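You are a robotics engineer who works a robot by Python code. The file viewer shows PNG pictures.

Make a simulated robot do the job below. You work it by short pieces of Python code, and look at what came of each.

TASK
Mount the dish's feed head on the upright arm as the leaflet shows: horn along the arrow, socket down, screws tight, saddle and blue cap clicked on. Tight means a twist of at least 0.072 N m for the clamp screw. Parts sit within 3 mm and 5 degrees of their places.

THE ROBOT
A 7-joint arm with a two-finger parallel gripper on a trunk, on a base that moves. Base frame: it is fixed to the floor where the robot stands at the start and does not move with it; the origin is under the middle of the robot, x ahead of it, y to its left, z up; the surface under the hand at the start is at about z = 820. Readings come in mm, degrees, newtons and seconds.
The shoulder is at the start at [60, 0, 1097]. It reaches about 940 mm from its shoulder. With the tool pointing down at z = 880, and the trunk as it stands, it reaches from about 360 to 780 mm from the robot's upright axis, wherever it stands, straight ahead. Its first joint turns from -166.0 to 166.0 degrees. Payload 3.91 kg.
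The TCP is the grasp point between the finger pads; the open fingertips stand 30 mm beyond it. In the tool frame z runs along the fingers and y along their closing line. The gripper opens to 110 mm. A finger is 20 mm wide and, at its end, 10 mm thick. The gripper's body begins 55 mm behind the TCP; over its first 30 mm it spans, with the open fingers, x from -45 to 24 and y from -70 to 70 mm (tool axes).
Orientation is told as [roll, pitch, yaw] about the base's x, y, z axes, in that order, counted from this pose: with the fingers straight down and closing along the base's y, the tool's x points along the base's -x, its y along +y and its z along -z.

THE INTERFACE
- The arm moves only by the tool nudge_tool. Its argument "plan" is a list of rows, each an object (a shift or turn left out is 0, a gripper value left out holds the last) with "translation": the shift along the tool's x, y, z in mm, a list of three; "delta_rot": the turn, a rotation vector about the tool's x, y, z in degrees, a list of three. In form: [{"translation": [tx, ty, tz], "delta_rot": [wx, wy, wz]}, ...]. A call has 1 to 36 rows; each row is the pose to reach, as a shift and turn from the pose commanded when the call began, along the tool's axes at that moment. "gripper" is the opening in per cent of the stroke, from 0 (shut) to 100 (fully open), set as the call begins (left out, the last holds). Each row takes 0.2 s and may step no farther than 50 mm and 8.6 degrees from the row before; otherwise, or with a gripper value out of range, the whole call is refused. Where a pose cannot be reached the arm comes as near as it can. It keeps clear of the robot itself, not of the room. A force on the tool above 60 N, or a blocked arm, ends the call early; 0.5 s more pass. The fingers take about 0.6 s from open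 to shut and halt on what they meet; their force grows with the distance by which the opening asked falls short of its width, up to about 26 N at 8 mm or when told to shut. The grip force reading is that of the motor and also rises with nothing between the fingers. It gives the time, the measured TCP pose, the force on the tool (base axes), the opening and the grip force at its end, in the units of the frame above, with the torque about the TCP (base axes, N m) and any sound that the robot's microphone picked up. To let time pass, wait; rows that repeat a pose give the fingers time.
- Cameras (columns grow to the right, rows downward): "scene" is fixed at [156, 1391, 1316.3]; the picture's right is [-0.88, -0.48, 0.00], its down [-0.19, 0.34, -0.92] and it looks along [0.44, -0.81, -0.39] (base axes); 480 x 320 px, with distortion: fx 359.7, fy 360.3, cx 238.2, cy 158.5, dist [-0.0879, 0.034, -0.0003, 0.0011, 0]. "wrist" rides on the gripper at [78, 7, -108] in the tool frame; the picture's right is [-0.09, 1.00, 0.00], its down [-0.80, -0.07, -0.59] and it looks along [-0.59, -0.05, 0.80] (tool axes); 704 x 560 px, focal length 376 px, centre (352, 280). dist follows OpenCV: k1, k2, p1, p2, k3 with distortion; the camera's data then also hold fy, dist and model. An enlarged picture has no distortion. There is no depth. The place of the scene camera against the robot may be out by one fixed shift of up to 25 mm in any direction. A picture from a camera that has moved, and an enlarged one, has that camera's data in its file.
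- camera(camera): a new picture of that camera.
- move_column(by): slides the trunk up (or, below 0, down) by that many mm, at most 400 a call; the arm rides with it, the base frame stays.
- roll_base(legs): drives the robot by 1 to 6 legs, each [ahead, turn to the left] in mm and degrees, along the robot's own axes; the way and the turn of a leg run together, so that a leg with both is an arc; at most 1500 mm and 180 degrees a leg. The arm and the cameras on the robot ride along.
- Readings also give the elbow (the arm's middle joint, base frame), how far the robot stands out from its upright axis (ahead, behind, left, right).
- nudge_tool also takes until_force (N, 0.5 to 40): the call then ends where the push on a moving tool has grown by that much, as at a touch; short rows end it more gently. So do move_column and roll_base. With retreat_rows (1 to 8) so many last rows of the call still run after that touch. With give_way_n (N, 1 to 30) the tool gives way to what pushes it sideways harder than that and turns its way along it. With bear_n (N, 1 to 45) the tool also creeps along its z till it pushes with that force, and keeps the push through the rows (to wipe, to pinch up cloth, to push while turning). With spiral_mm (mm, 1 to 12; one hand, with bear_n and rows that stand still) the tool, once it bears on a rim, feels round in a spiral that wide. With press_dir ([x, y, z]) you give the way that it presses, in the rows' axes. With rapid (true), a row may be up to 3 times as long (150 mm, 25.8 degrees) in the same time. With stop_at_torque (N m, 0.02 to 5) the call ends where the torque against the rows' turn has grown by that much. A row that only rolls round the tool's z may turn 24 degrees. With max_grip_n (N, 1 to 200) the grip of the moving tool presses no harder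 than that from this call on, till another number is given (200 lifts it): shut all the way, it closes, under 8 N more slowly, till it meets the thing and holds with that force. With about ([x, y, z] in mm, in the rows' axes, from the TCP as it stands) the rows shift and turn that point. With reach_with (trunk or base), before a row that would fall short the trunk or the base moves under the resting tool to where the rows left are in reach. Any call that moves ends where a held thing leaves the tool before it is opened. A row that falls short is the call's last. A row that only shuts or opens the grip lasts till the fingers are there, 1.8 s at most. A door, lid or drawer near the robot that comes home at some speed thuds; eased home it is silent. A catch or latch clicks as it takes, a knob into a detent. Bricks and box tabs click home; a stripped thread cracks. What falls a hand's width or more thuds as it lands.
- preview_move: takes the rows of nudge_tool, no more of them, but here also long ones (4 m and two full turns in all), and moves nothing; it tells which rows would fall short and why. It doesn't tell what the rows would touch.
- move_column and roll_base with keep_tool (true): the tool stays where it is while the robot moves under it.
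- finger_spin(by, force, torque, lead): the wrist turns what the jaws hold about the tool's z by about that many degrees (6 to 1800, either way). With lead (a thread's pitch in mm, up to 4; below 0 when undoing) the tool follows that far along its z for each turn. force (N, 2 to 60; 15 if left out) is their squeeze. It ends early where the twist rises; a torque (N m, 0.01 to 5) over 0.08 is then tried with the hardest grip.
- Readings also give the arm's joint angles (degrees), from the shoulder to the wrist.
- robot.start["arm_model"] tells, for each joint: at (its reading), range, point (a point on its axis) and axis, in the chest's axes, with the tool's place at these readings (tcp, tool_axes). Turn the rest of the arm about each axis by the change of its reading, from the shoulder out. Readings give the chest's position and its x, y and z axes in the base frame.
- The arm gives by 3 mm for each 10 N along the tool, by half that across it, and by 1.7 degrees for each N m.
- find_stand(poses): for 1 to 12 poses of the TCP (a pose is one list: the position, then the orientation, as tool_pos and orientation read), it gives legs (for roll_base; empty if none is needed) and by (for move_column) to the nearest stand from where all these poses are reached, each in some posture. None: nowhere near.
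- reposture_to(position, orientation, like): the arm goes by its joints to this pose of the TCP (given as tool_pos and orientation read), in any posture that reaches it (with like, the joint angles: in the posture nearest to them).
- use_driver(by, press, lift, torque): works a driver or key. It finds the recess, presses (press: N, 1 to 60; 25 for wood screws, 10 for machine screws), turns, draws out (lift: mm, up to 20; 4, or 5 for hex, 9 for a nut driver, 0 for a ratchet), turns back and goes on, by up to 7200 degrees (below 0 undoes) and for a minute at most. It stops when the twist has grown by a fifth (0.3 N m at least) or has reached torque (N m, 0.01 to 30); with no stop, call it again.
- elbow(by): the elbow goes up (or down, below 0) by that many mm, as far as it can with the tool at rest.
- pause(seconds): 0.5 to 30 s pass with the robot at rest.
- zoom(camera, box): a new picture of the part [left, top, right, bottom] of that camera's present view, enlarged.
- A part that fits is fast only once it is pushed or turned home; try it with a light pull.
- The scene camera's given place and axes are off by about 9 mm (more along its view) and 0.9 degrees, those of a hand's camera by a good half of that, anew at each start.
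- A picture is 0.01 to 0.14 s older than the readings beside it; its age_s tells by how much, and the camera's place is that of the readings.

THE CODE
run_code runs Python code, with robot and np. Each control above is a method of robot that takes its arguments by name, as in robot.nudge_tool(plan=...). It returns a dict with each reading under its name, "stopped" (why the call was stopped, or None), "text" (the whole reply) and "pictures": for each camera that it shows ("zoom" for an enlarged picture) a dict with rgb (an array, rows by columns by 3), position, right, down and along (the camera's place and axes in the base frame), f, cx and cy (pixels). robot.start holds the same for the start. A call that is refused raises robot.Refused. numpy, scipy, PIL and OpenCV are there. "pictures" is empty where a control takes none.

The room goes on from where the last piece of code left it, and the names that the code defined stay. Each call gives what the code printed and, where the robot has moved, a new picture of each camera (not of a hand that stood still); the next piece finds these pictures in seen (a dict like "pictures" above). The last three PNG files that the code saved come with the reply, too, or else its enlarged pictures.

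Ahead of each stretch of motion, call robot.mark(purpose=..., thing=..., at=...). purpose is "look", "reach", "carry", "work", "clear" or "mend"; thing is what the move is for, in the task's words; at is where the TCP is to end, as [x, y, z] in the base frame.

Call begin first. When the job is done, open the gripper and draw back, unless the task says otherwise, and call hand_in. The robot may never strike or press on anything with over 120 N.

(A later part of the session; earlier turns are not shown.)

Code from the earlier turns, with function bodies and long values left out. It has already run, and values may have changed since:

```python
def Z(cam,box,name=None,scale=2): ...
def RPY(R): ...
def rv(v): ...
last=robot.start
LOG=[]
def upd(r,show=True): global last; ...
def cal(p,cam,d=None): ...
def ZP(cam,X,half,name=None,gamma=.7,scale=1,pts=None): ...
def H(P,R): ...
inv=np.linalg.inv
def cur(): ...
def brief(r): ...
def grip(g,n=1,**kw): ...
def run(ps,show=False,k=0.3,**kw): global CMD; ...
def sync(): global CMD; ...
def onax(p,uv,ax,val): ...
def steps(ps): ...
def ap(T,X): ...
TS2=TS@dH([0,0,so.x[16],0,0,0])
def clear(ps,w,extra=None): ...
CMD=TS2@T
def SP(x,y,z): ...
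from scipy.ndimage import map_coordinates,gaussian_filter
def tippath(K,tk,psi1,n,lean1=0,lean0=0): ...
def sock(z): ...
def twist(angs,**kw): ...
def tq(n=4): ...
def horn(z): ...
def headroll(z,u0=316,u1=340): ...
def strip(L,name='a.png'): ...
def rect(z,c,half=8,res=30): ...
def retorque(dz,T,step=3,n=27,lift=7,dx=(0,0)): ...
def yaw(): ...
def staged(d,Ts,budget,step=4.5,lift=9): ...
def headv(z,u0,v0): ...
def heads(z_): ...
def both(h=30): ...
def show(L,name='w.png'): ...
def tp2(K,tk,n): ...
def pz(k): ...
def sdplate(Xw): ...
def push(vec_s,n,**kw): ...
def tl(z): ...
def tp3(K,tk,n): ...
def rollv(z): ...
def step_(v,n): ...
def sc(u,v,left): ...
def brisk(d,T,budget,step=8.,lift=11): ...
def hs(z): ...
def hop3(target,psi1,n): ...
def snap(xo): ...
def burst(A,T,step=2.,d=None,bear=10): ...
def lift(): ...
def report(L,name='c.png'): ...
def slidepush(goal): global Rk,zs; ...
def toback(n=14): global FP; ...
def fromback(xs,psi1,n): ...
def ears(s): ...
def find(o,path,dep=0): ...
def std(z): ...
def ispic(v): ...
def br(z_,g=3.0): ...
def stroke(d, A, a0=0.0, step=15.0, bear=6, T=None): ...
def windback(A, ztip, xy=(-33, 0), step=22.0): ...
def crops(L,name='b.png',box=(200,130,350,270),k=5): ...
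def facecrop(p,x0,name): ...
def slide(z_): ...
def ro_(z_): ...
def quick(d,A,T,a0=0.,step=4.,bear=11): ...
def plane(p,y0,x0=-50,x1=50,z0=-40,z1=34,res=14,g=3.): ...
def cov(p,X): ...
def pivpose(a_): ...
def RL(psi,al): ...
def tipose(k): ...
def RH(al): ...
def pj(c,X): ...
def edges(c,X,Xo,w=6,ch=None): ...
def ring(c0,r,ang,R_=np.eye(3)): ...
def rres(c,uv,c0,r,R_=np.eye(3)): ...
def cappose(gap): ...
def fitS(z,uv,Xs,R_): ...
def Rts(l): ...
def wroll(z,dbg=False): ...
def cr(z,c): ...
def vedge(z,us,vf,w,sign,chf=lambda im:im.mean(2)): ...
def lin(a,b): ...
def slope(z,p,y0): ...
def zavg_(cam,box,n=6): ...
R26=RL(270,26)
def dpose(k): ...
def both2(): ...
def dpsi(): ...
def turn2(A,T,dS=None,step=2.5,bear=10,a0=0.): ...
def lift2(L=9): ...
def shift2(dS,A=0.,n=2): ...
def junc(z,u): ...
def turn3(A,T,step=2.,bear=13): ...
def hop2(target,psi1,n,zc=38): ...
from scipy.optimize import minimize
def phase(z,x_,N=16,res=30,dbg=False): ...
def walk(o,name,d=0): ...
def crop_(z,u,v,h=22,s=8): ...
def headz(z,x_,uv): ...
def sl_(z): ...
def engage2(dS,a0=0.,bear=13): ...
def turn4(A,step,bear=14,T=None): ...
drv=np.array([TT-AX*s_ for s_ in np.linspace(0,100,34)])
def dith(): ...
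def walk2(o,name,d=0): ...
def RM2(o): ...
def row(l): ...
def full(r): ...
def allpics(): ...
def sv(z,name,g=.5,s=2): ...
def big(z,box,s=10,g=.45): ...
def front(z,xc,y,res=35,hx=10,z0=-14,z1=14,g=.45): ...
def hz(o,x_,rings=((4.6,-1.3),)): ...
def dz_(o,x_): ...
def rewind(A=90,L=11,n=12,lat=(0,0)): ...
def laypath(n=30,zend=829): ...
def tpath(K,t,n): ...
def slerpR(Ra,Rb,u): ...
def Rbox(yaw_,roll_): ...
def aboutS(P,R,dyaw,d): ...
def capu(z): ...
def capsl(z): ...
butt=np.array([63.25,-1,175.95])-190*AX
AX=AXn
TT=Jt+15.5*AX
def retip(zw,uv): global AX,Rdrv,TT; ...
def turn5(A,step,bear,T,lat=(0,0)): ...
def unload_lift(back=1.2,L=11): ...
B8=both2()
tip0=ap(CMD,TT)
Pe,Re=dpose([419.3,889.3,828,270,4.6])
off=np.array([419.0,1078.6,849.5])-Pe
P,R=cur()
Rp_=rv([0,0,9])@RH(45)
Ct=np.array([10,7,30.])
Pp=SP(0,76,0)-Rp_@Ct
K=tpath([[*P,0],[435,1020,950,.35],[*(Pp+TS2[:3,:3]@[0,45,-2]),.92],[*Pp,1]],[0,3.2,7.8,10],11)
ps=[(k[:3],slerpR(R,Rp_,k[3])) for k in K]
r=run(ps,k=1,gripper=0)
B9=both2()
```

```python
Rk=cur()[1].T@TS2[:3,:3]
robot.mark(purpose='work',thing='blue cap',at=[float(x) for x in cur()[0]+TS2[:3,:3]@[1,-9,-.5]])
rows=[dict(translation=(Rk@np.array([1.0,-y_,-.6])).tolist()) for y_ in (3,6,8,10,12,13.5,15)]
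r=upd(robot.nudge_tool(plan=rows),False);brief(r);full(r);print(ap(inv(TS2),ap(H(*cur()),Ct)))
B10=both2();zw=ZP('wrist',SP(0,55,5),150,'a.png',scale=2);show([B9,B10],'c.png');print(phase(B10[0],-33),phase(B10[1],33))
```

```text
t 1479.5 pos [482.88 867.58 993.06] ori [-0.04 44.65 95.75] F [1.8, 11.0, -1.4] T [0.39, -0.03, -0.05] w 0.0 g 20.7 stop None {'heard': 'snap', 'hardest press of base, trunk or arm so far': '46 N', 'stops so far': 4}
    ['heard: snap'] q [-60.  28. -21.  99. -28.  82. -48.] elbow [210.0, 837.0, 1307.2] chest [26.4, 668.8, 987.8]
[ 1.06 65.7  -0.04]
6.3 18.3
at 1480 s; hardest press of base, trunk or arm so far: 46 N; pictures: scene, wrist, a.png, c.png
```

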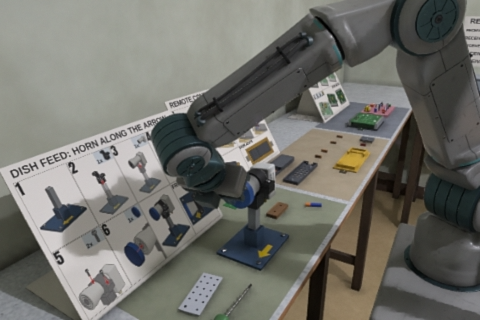

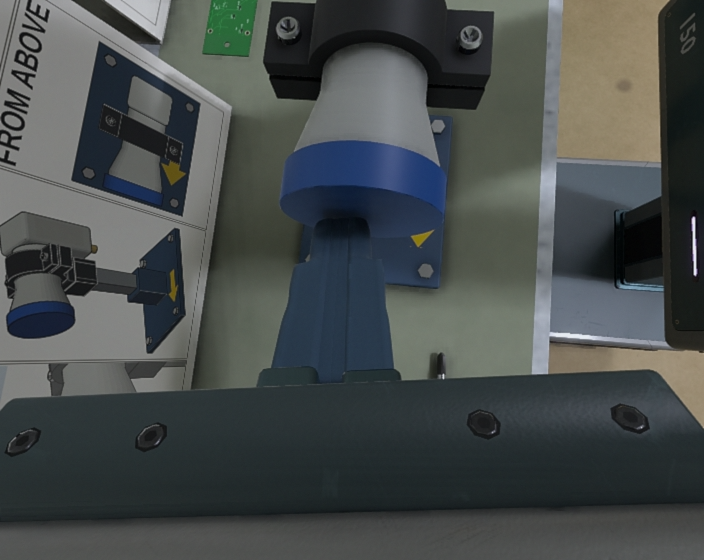

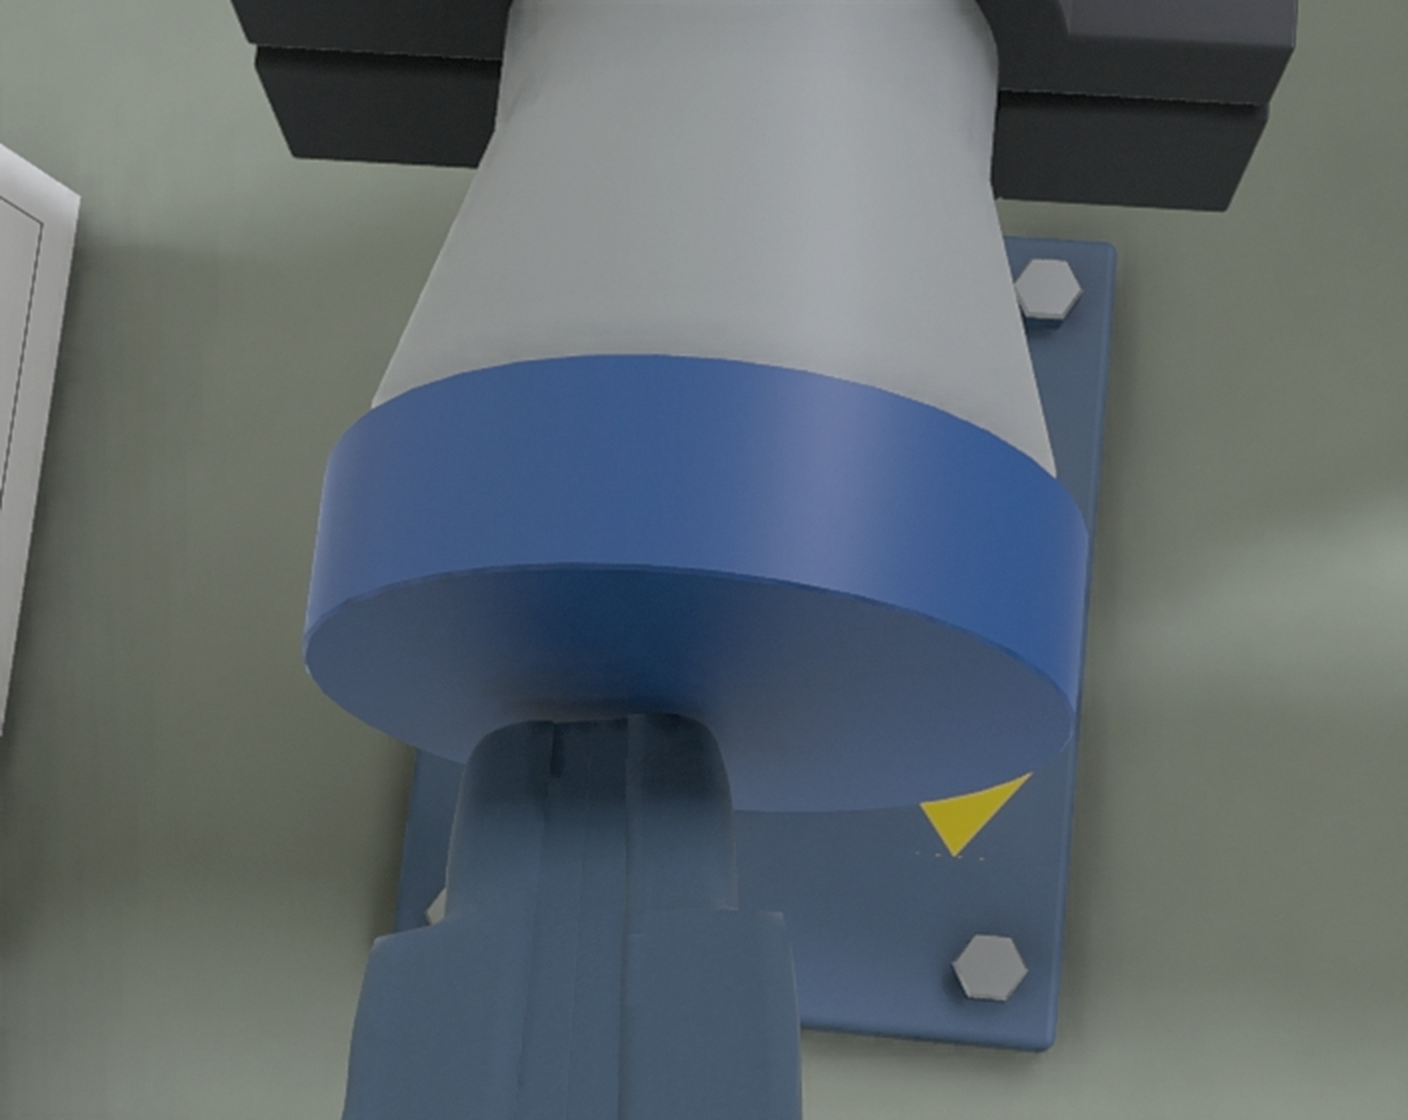

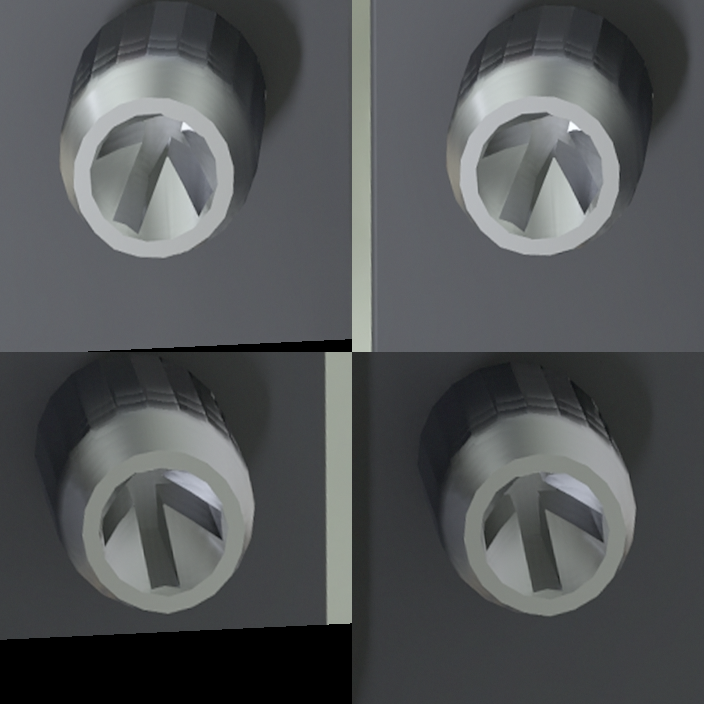

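```python
for i in range(3):
    F=TS2[:3,:3].T@np.array(last['force'])
    r=step_([np.clip(F[0]*.25,-.6,.6),-2.4,np.clip(F[2]*.25,-.8,.8)-.3],2)
    B=both2();print(r['t'],r['force'],r['ft_torque'],r.get('heard'),phase(B[0],-33),phase(B[1],33))
    if r.get('heard'): break
z=Z('scene',[220,150,300,203],'b.png',3);print(headroll(z,306,345))
```

```text
1482.9 [-0.4, 13.7, -2.2] [0.43, -0.01, -0.05] None 5.3 16.3
1485.5 [0.7, 16.3, -3.0] [0.49, -0.02, -0.01] None 4.4 15.4
1487.4 [3.4, 22.2, -3.0] [0.64, -0.06, -0.01] None 3.3 13.8
roll 4.57  slide -0.13
at 1489 s; hardest press of base, trunk or arm so far: 46 N; pictures: scene, wrist, b.png
```

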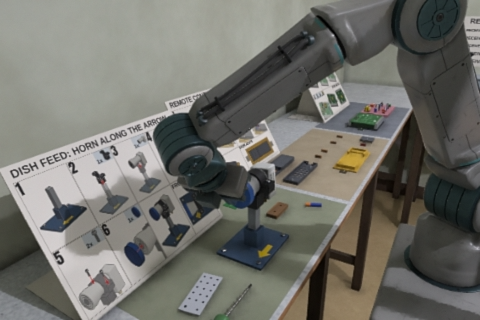

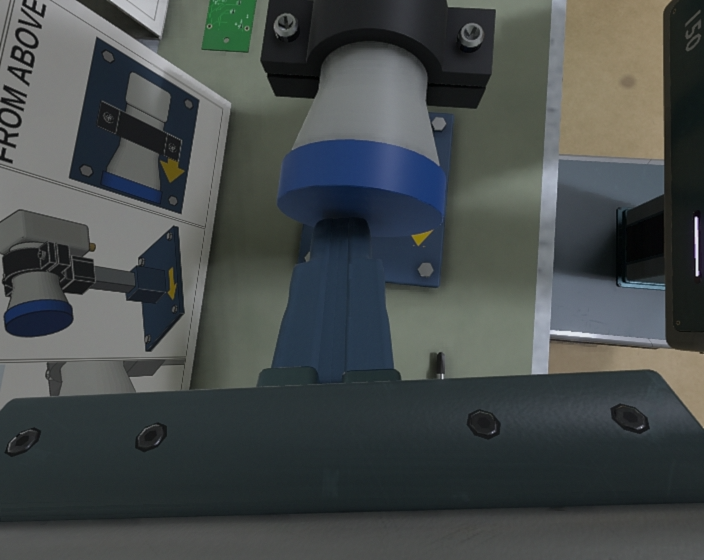

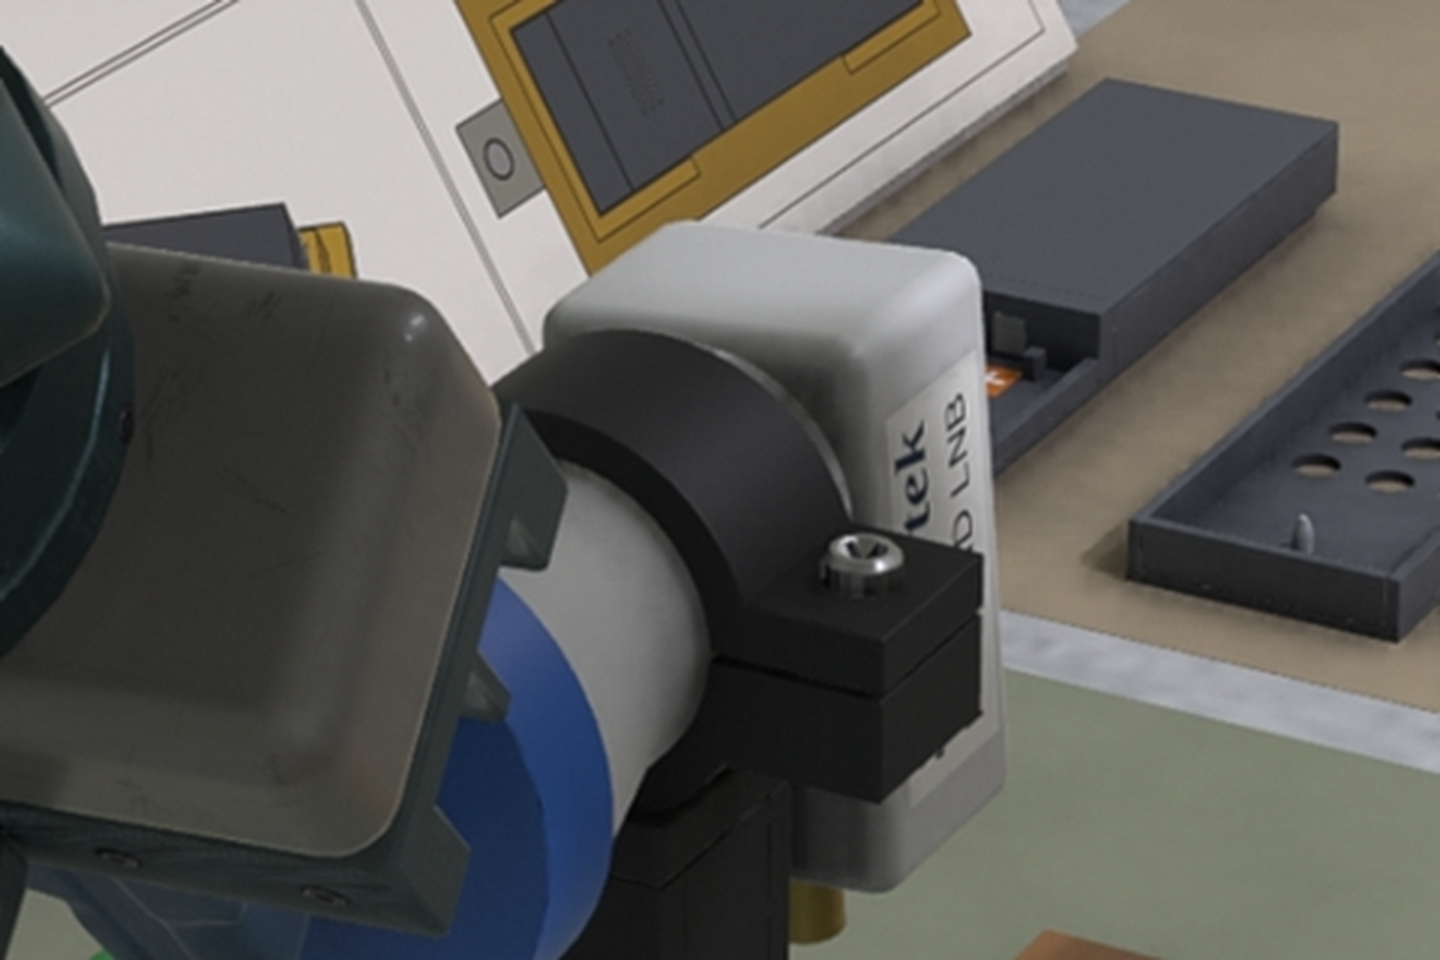

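```python
def fastphase(z,x_,c0):
    res=24;im=gaussian_filter(rect(z,[x_,0,11.7],half=7,res=res).astype(float).mean(2),1.0);gy,gx=np.gradient(im);n=im.shape[0];a=np.radians(np.arange(0,360,1.5));N=16
    def sc(cx,cy,r,ph,poly=True):
        rr=r*(np.cos(np.pi/N)/np.cos(((a-ph)%(2*np.pi/N))-np.pi/N) if poly else .987)*res
        u=n/2+cx*res+rr*np.sin(a);v=n/2-cy*res-rr*np.cos(a)
        return np.sqrt(np.abs(map_coordinates(gx,[v,u],order=1)*np.sin(a)-map_coordinates(gy,[v,u],order=1)*np.cos(a))).mean(-1)
    g=np.arange(-2.2,2.2,.12);cx,cy=[q.reshape(-1,1) for q in np.meshgrid(g,g)];i=(sc(cx,cy,2.9,0,False)+sc(cx,cy,3.62,0,False)).argmax()
    k0=np.array([cx[i,0],cy[i,0],2.9,3.62,np.radians(c0)])
    s=minimize(lambda k:-(sc(k[0],k[1],k[2],k[4])+sc(k[0],k[1],k[3],k[4])),k0,method='Nelder-Mead',options=dict(xatol=1e-3,fatol=1e-5,initial_simplex=k0+np.vstack([np.zeros(5),np.diag([.04,.04,.04,.04,.06])])))
    return round(float(np.degrees(s.x[4])%22.5),1)
HB=[]
for d in (4.0,2.6,1.8):
    F=TS2[:3,:3].T@np.array(last['force'])
    if F[1]>38: break
    r=step_([np.clip(F[0]*.25,-.6,.6),-d,np.clip(F[2]*.3,-1,1)-.18*d],2)
    B=both2();HB.append(B);pn,pf=fastphase(B[0],-33,6),fastphase(B[1],33,16);print(r['t'],r['force'],r['ft_torque'],r.get('heard'),r['stopped'],pn,pf)
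    if r.get('heard') or r['stopped'] or (11<pn<16 and pf>19.5): break
z=Z('scene',[220,150,300,203],'b.png',3);print(headroll(z,306,345))
```

```text
1492.2 [0.6, 29.7, 5.1] [0.14, 0.05, -0.1] None None 0.7 8.1
1493.5 [1.7, 29.3, -4.4] [0.76, -0.07, 0.0] None None 21.5 6.5
1494.8 [1.4, 32.0, -4.2] [0.81, 0.0, -0.03] None None 18.9 3.9
roll 4.56  slide -0.79
at 1495 s; hardest press of base, trunk or arm so far: 46 N; pictures: scene, wrist, b.png
```

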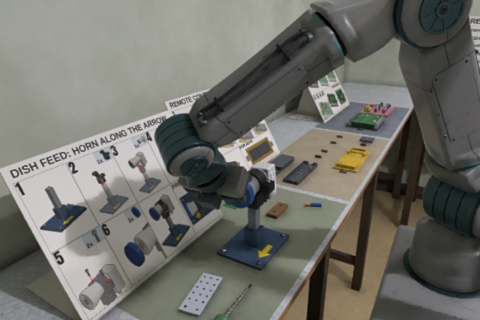

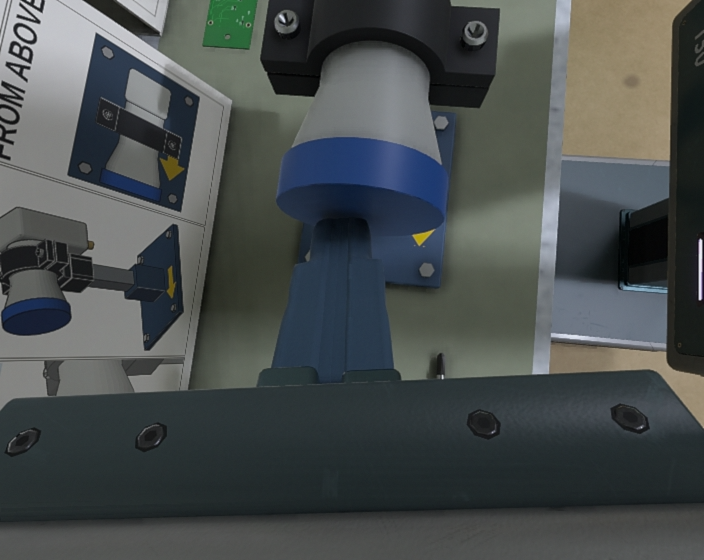

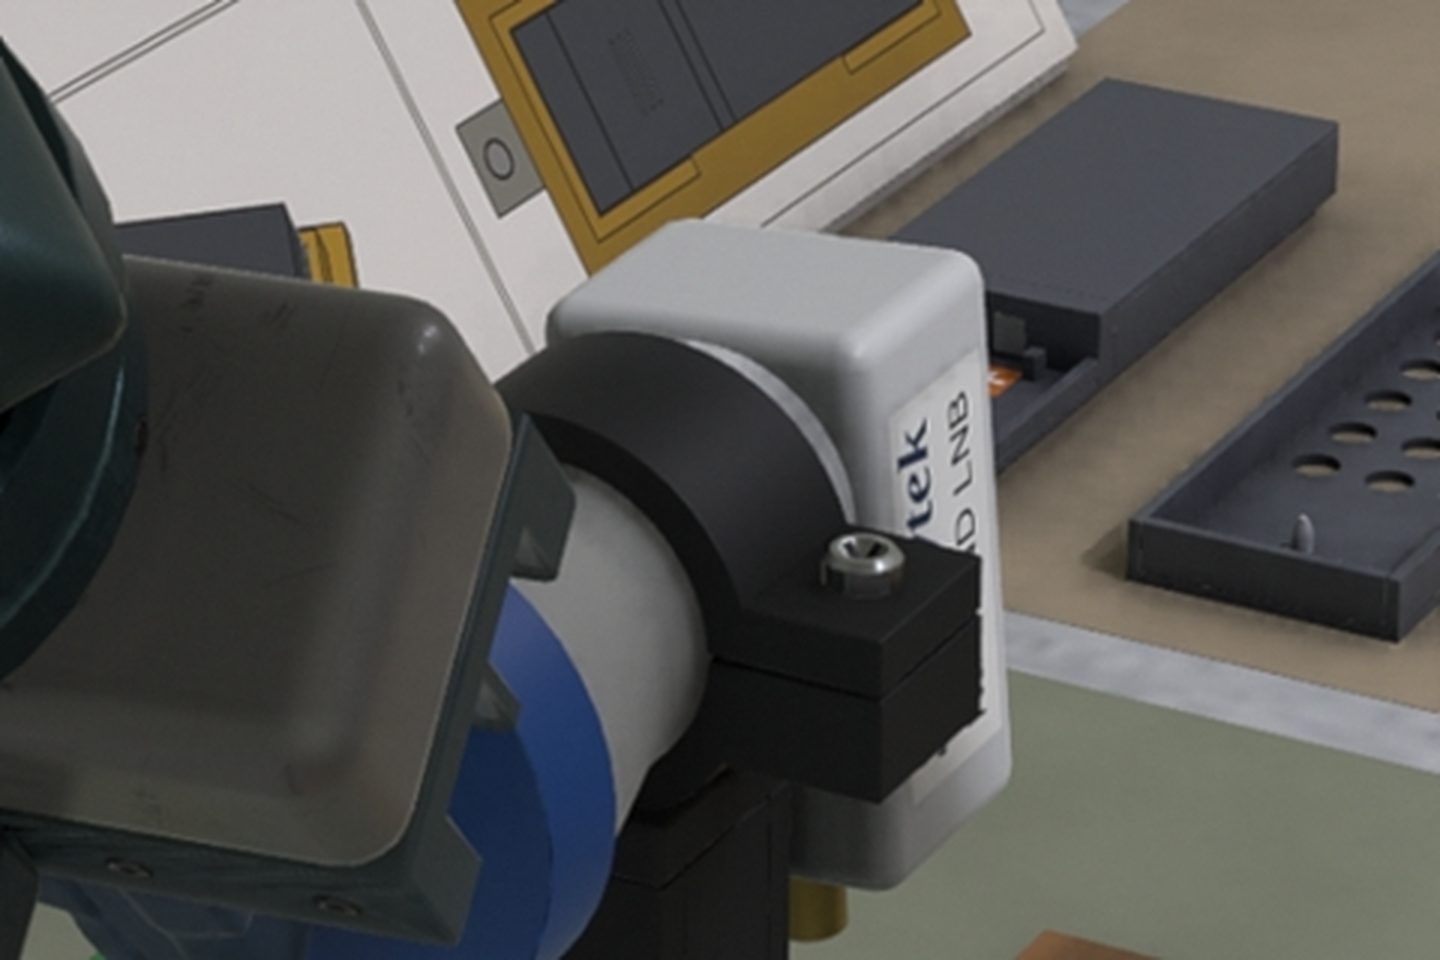

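```python
robot.mark(purpose='clear',thing='blue cap',at=[float(x) for x in np.array(last['tool_pos'])+[0,10,0]])
r=step_([0,27,3],3);brief(r);full(r);sync()
B11=both2();show([B9,B11],'c.png');print(phase(B11[0],-33),phase(B11[1],33))
z=Z('scene',[220,150,300,203],'b.png',3);print(headroll(z,306,345));zw=ZP('wrist',SP(0,55,5),150,'a.png',scale=2)
```

```text
t 1497.1 pos [482.53 874.47 989.65] ori [ 0.09 45.2  95.64] F [-0.3, -0.1, -0.3] T [-0.02, -0.05, 0.0] w 0.0 g 20.6 stop None {'hardest press of base, trunk or arm so far': '46 N', 'stops so far': 4}
    [] q [-60.  29. -20.  97. -27.  82. -48.] elbow [215.5, 845.5, 1301.8] chest [26.1, 669.7, 987.8]
17.8 2.2
roll 4.75  slide -0.88
at 1497 s; hardest press of base, trunk or arm so far: 46 N; pictures: scene, wrist, c.png, b.png, a.png
```

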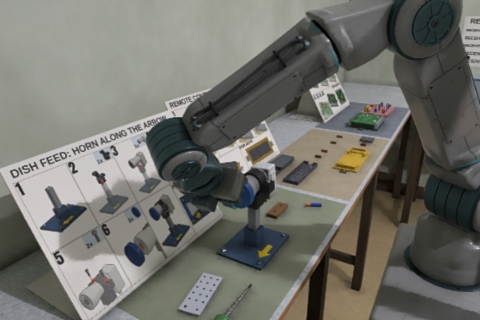

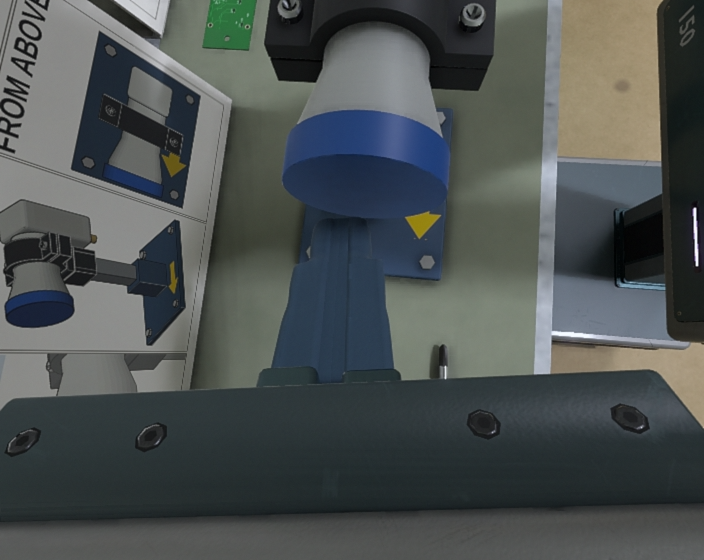

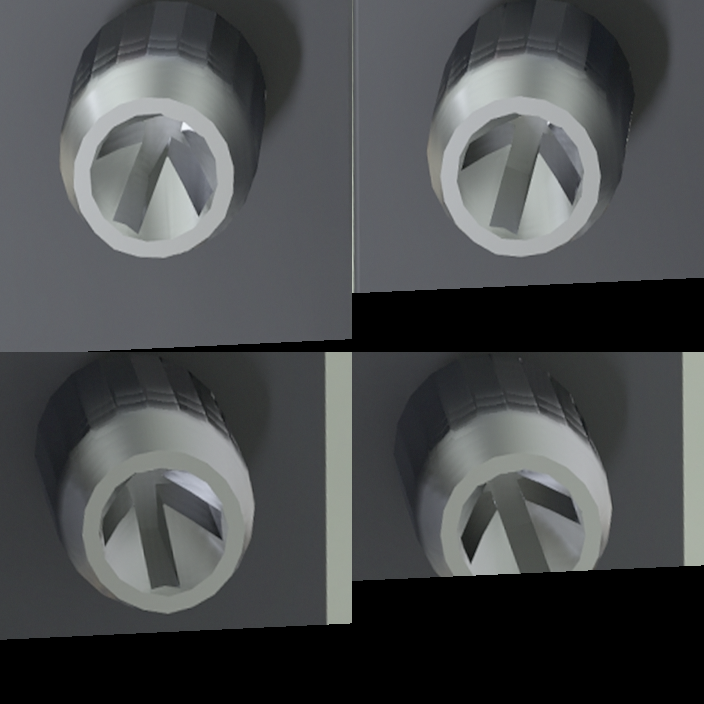

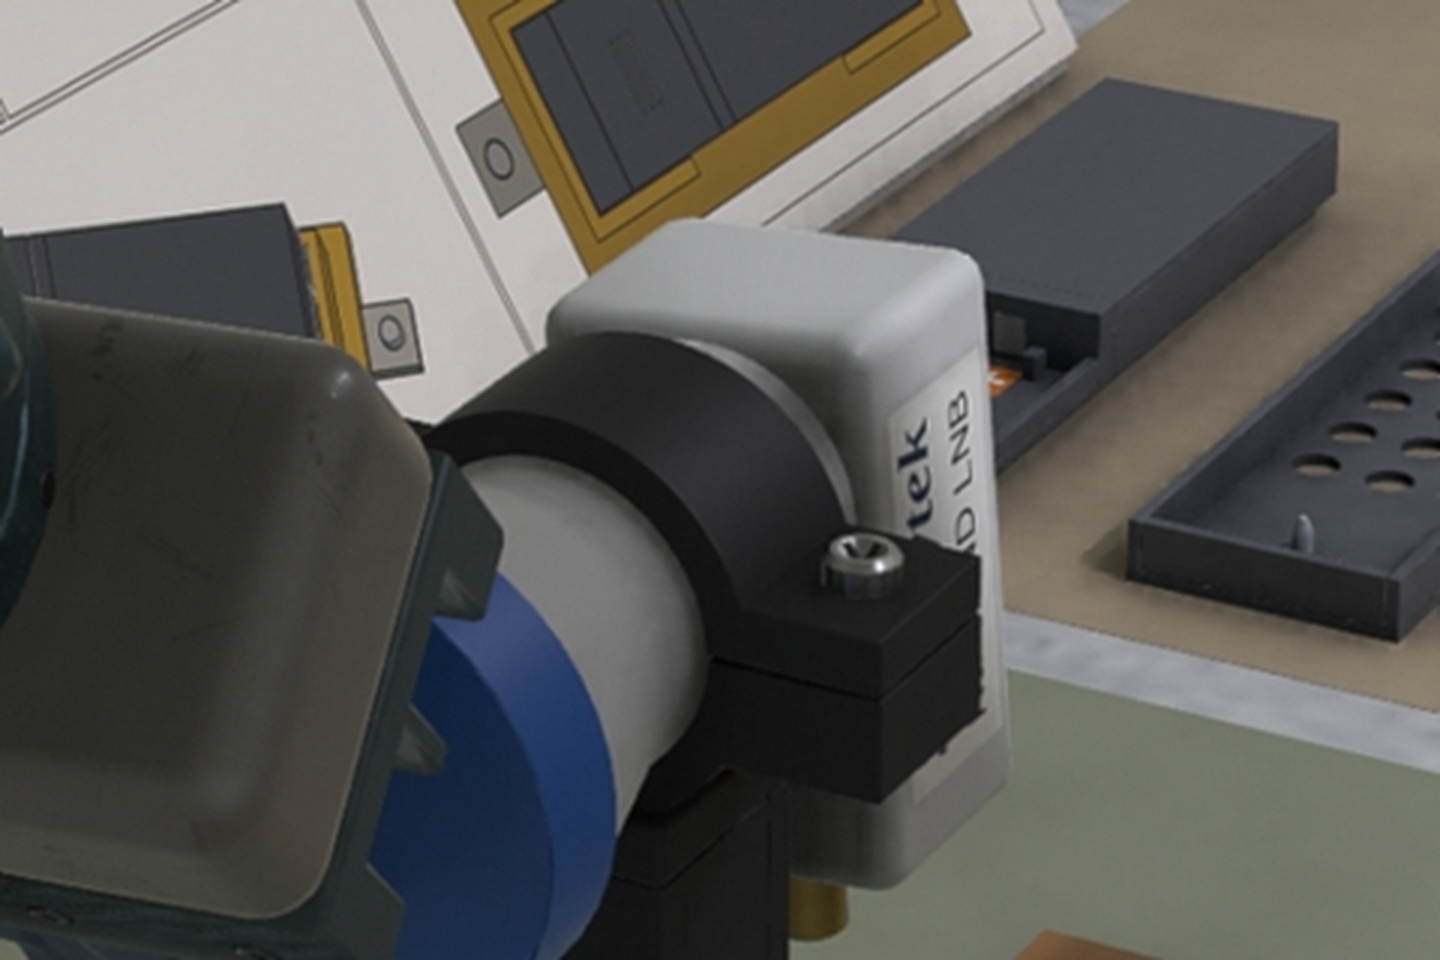

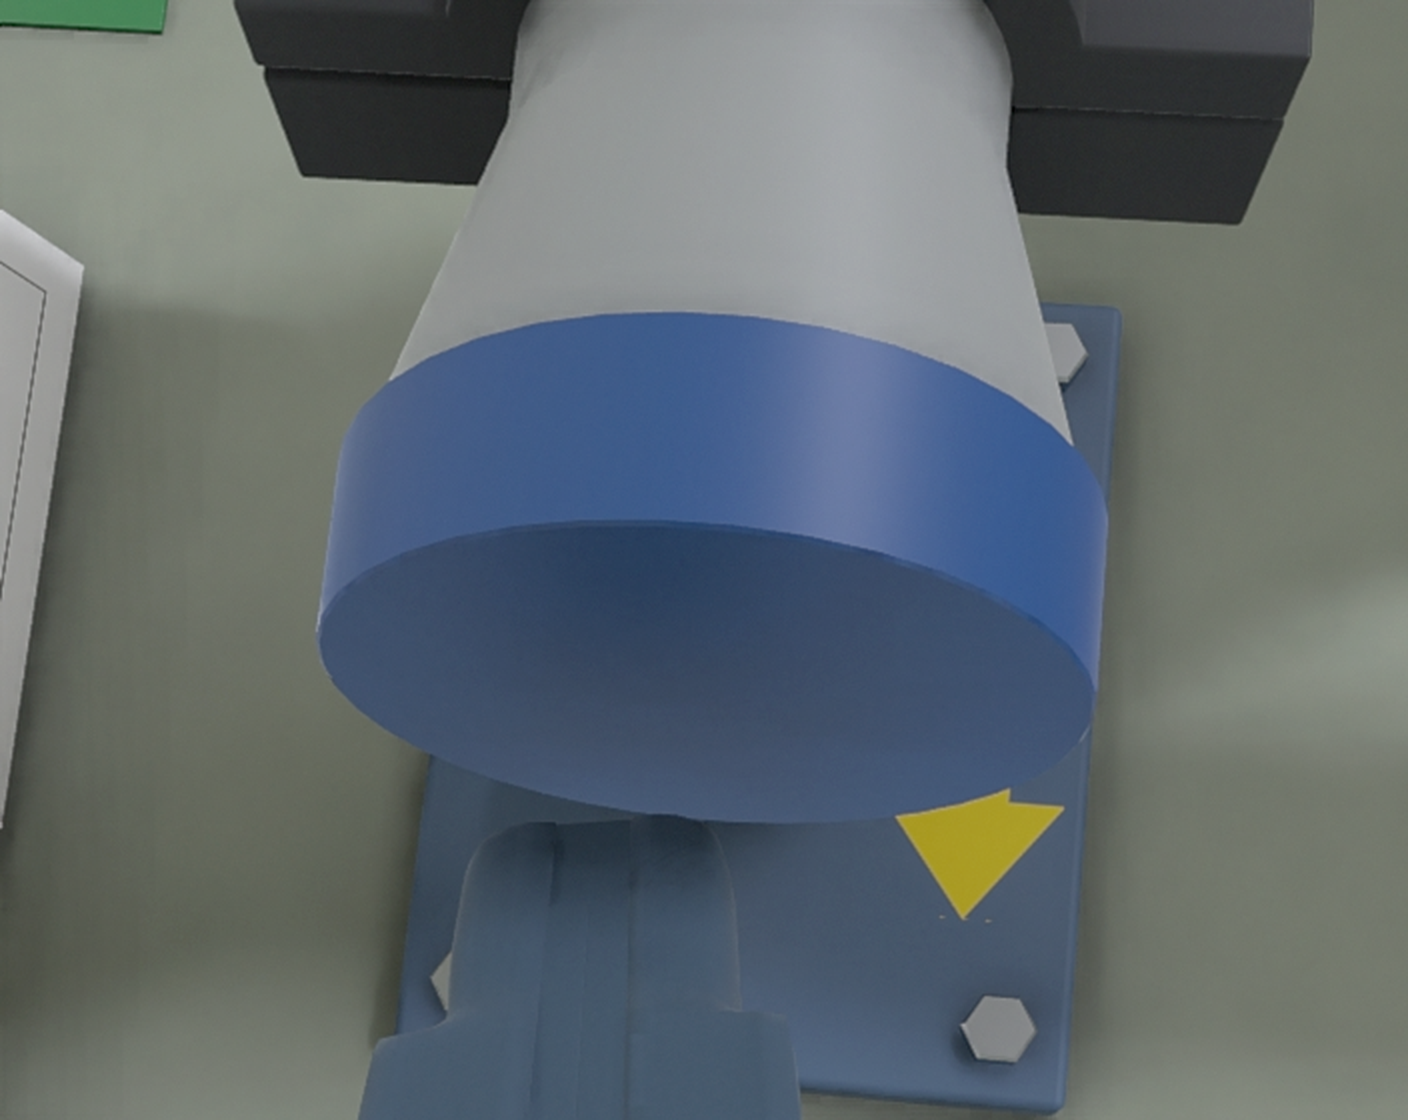

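```python
sync();P,R=cur();Pg=np.array([417.8,1078.8,845.8]);Rg=R26
K=tpath([[*P,0],[*(P+TS2[:3,:3]@[-3,36,0]),.1],[448,990,965,.6],[420,1072,900,.95],[*(Pg+[0,1,20]),1]],[0,1.8,5.2,8.6,10],11)
ps=[(k[:3],slerpR(R,Rg,k[3])) for k in K];print(steps(ps));clear(ps,60)
robot.mark(purpose='mend',thing='screwdriver',at=[float(x) for x in Pg])
r=run(ps[:2],k=0)
r=run(ps[2:],k=1,gripper=55);full(r)
W=robot.camera(camera='wrist')['pictures']['wrist']
```

```text
(np.float64(37.57465833442503), np.float64(3.5748947474976895))
clearance work/leaflet/table [ 11.36 137.41  23.66] [ 0  0 10]
t 1498.5 pos [480.12 896.04 990.51] ori [-0.48 46.   95.27] F [-0.2, -0.2, 0.5] T [0.0, 0.0, 0.05] w 0.0 g 20.5 stop None {'hardest press of base, trunk or arm so far': '46 N', 'stops so far': 4}
  q [-60.9, 31.4, -19.5, 94.0, -26.9, 85.1, -46.5] elbow [215.7, 858.3, 1291.3] chest z 987.8
t 1500.8 pos [ 418.2  1078.49  866.52] ori [-0.86 63.74 89.52] F [-0.2, 0.7, 0.5] T [0.02, 0.01, 0.02] w 59.9 g 0.1 stop None {'hardest press of base, trunk or arm so far': '46 N', 'stops so far': 4}
  q [-70.0, 66.8, -15.9, 55.6, -19.5, 112.9, -34.5] elbow [234.1, 999.9, 1103.5] chest z 987.9
    [] q [-70.  67. -16.  56. -20. 113. -34.] elbow [234.1, 999.9, 1103.5] chest [26.0, 669.6, 987.9]
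at 1501 s; hardest press of base, trunk or arm so far: 46 N; pictures: scene, wrist
```

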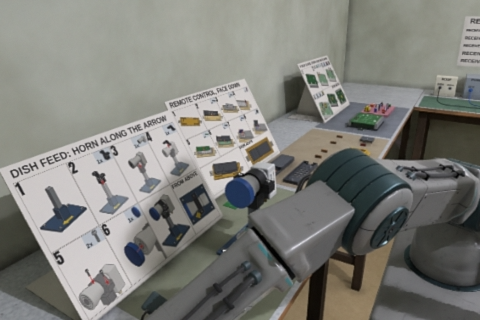

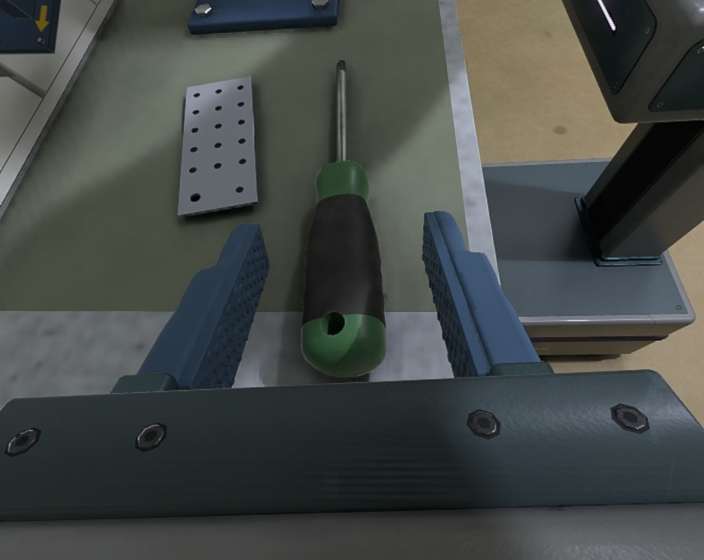

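```python
c=cal(W,'w');hb=onax(c,np.array([343.5,345.]),2,838.5);tp_=onax(c,np.array([341,61.]),2,824);print(hb,tp_)
P,R=cur();Pg=np.array([hb[0],hb[1]-8.0,846.])
r=run([(P+(Pg-P)*u,slerpR(R,Rg,u)) for u in (.45,.85,1)],k=1,gripper=42)
P,R=cur();r=run([(P+np.clip(Pg-P,-1.5,1.5)*[.5,.5,.8],R)]*3,k=1,gripper=0);TG5=H(*cur())
assert 30<r['width']<35
zw=Z('wrist',[305,0,375,56],'a.png',2)
```

```text
[ 420.32 1088.58  838.5 ] [420.66 895.06 824.  ]
t 1501.9 pos [ 419.82 1081.24  846.73] ori [ 0.16 64.08 89.93] F [0.7, -0.3, -1.1] T [-0.03, 0.02, -0.01] w 45.8 g 0.1 stop None {'hardest press of base, trunk or arm so far': '46 N', 'stops so far': 4}
  q [-69.3, 69.7, -15.4, 53.1, -18.9, 113.1, -34.0] elbow [236.5, 1004.3, 1089.6] chest z 987.9
t 1502.9 pos [ 420.21 1081.11  846.54] ori [ 0.13 64.09 89.86] F [-0.2, -1.6, 1.0] T [-0.03, 0.0, 0.0] w 32.6 g 25.9 stop None {'mean force': [-0.3, -0.36, 0.28], 'hardest press of base, trunk or arm so far': '46 N', 'stops so far': 4}
  q [-69.3, 69.8, -15.4, 53.0, -18.9, 113.1, -34.0] elbow [236.5, 1004.3, 1089.6] chest z 987.9
at 1503 s; hardest press of base, trunk or arm so far: 46 N; pictures: scene, wrist, a.png
```

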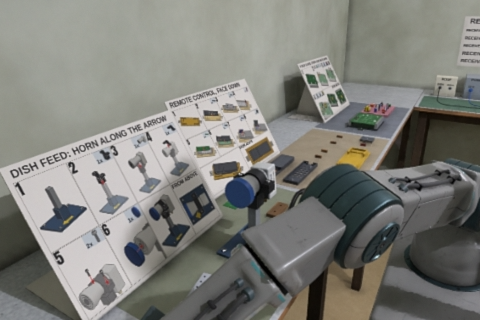

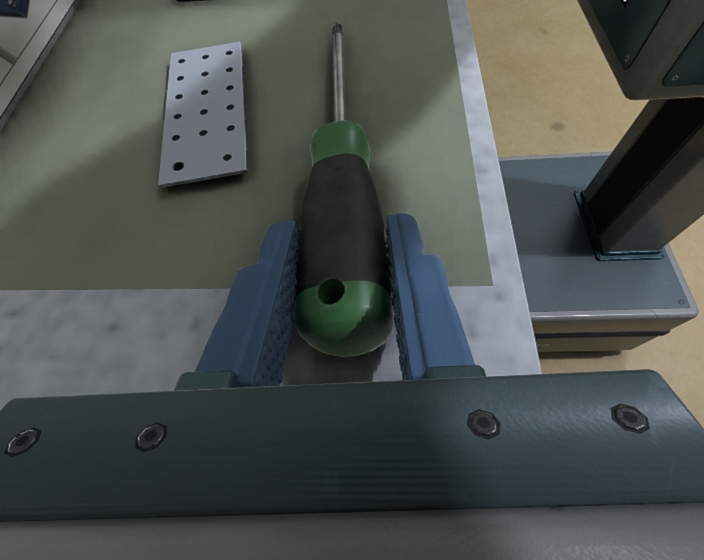

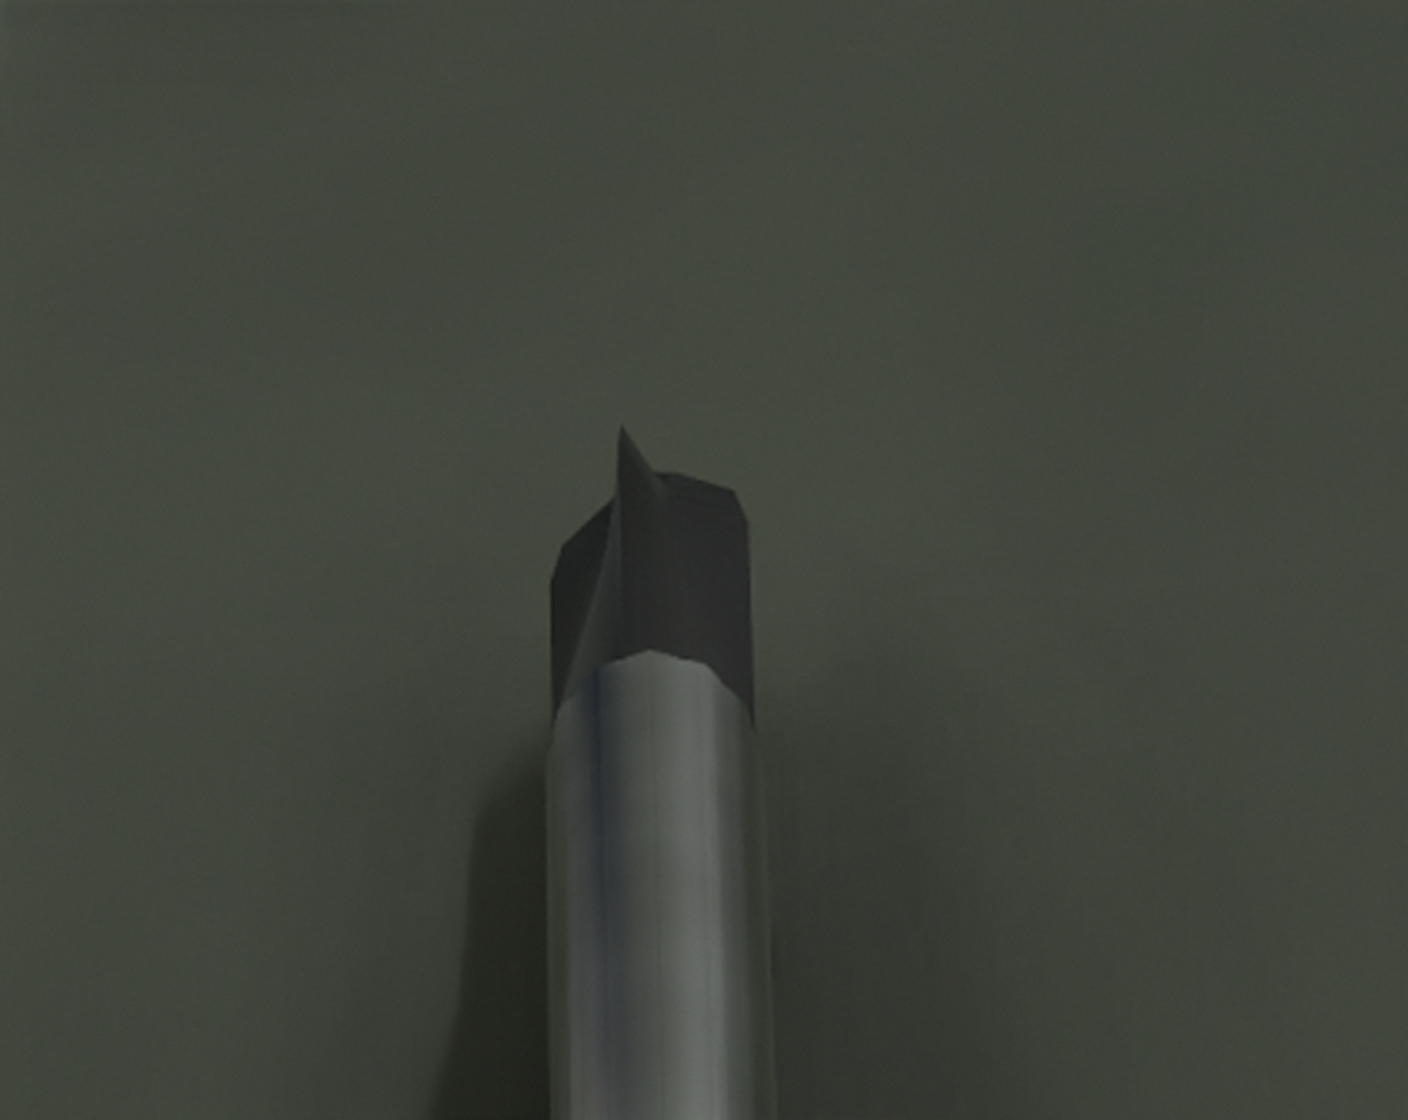

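```python
butt=butt+1.2*AX;retip(zw,(653,758));sync()
tip0=ap(CMD,TT);tg=SP(33.3,.6,18);psi1=271
K=tpath([[*tip0,270,4.5],[tip0[0],892,845,270,7],[424,890,930,270,28],[452,878,1018,270,58],[494,812,1034,271,84],[*tg,psi1,90]],[0,1,3.5,6.8,9.8,12],20)
ps=[dpose(k) for k in K];print(steps(ps));clear(ps,32,drv)
robot.mark(purpose='carry',thing='screwdriver',at=[float(x) for x in ps[-1][0]])
r=run(ps,k=1);full(r);print(dpsi())
zw=Z('wrist',[305,0,375,56],'a.png',2);zs=Z('scene',[220,150,300,203],'b.png',3);print(headroll(zs,306,345),capsl(zs),phase(zw,33))
```

```text
TT [ 62.6   -1.47 178.27]
(np.float64(44.92604157320135), np.float64(6.653915609340527))
clearance work/leaflet/table [ 13.94 146.53   8.64] [19  0  0]
t 1507.3 pos [ 509.74  764.89 1183.85] ori [  0.71 -20.74  90.88] F [0.4, 0.5, -1.4] T [0.01, -0.02, -0.02] w 32.6 g 26.3 stop None {'hardest press of base, trunk or arm so far': '46 N', 'stops so far': 4}
  q [-26.7, 6.2, -23.5, 88.4, 23.2, 86.8, -91.3] elbow [161.8, 688.2, 1362.8] chest z 988.1
    [] q [-27.   6. -24.  88.  23.  87. -91.] elbow [161.8, 688.2, 1362.8] chest [26.1, 669.5, 988.1]
271.1094485883541
roll 4.61  slide -0.85 -1.147658402203863 0.2
at 1507 s; hardest press of base, trunk or arm so far: 46 N; pictures: scene, wrist, a.png, b.png
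```

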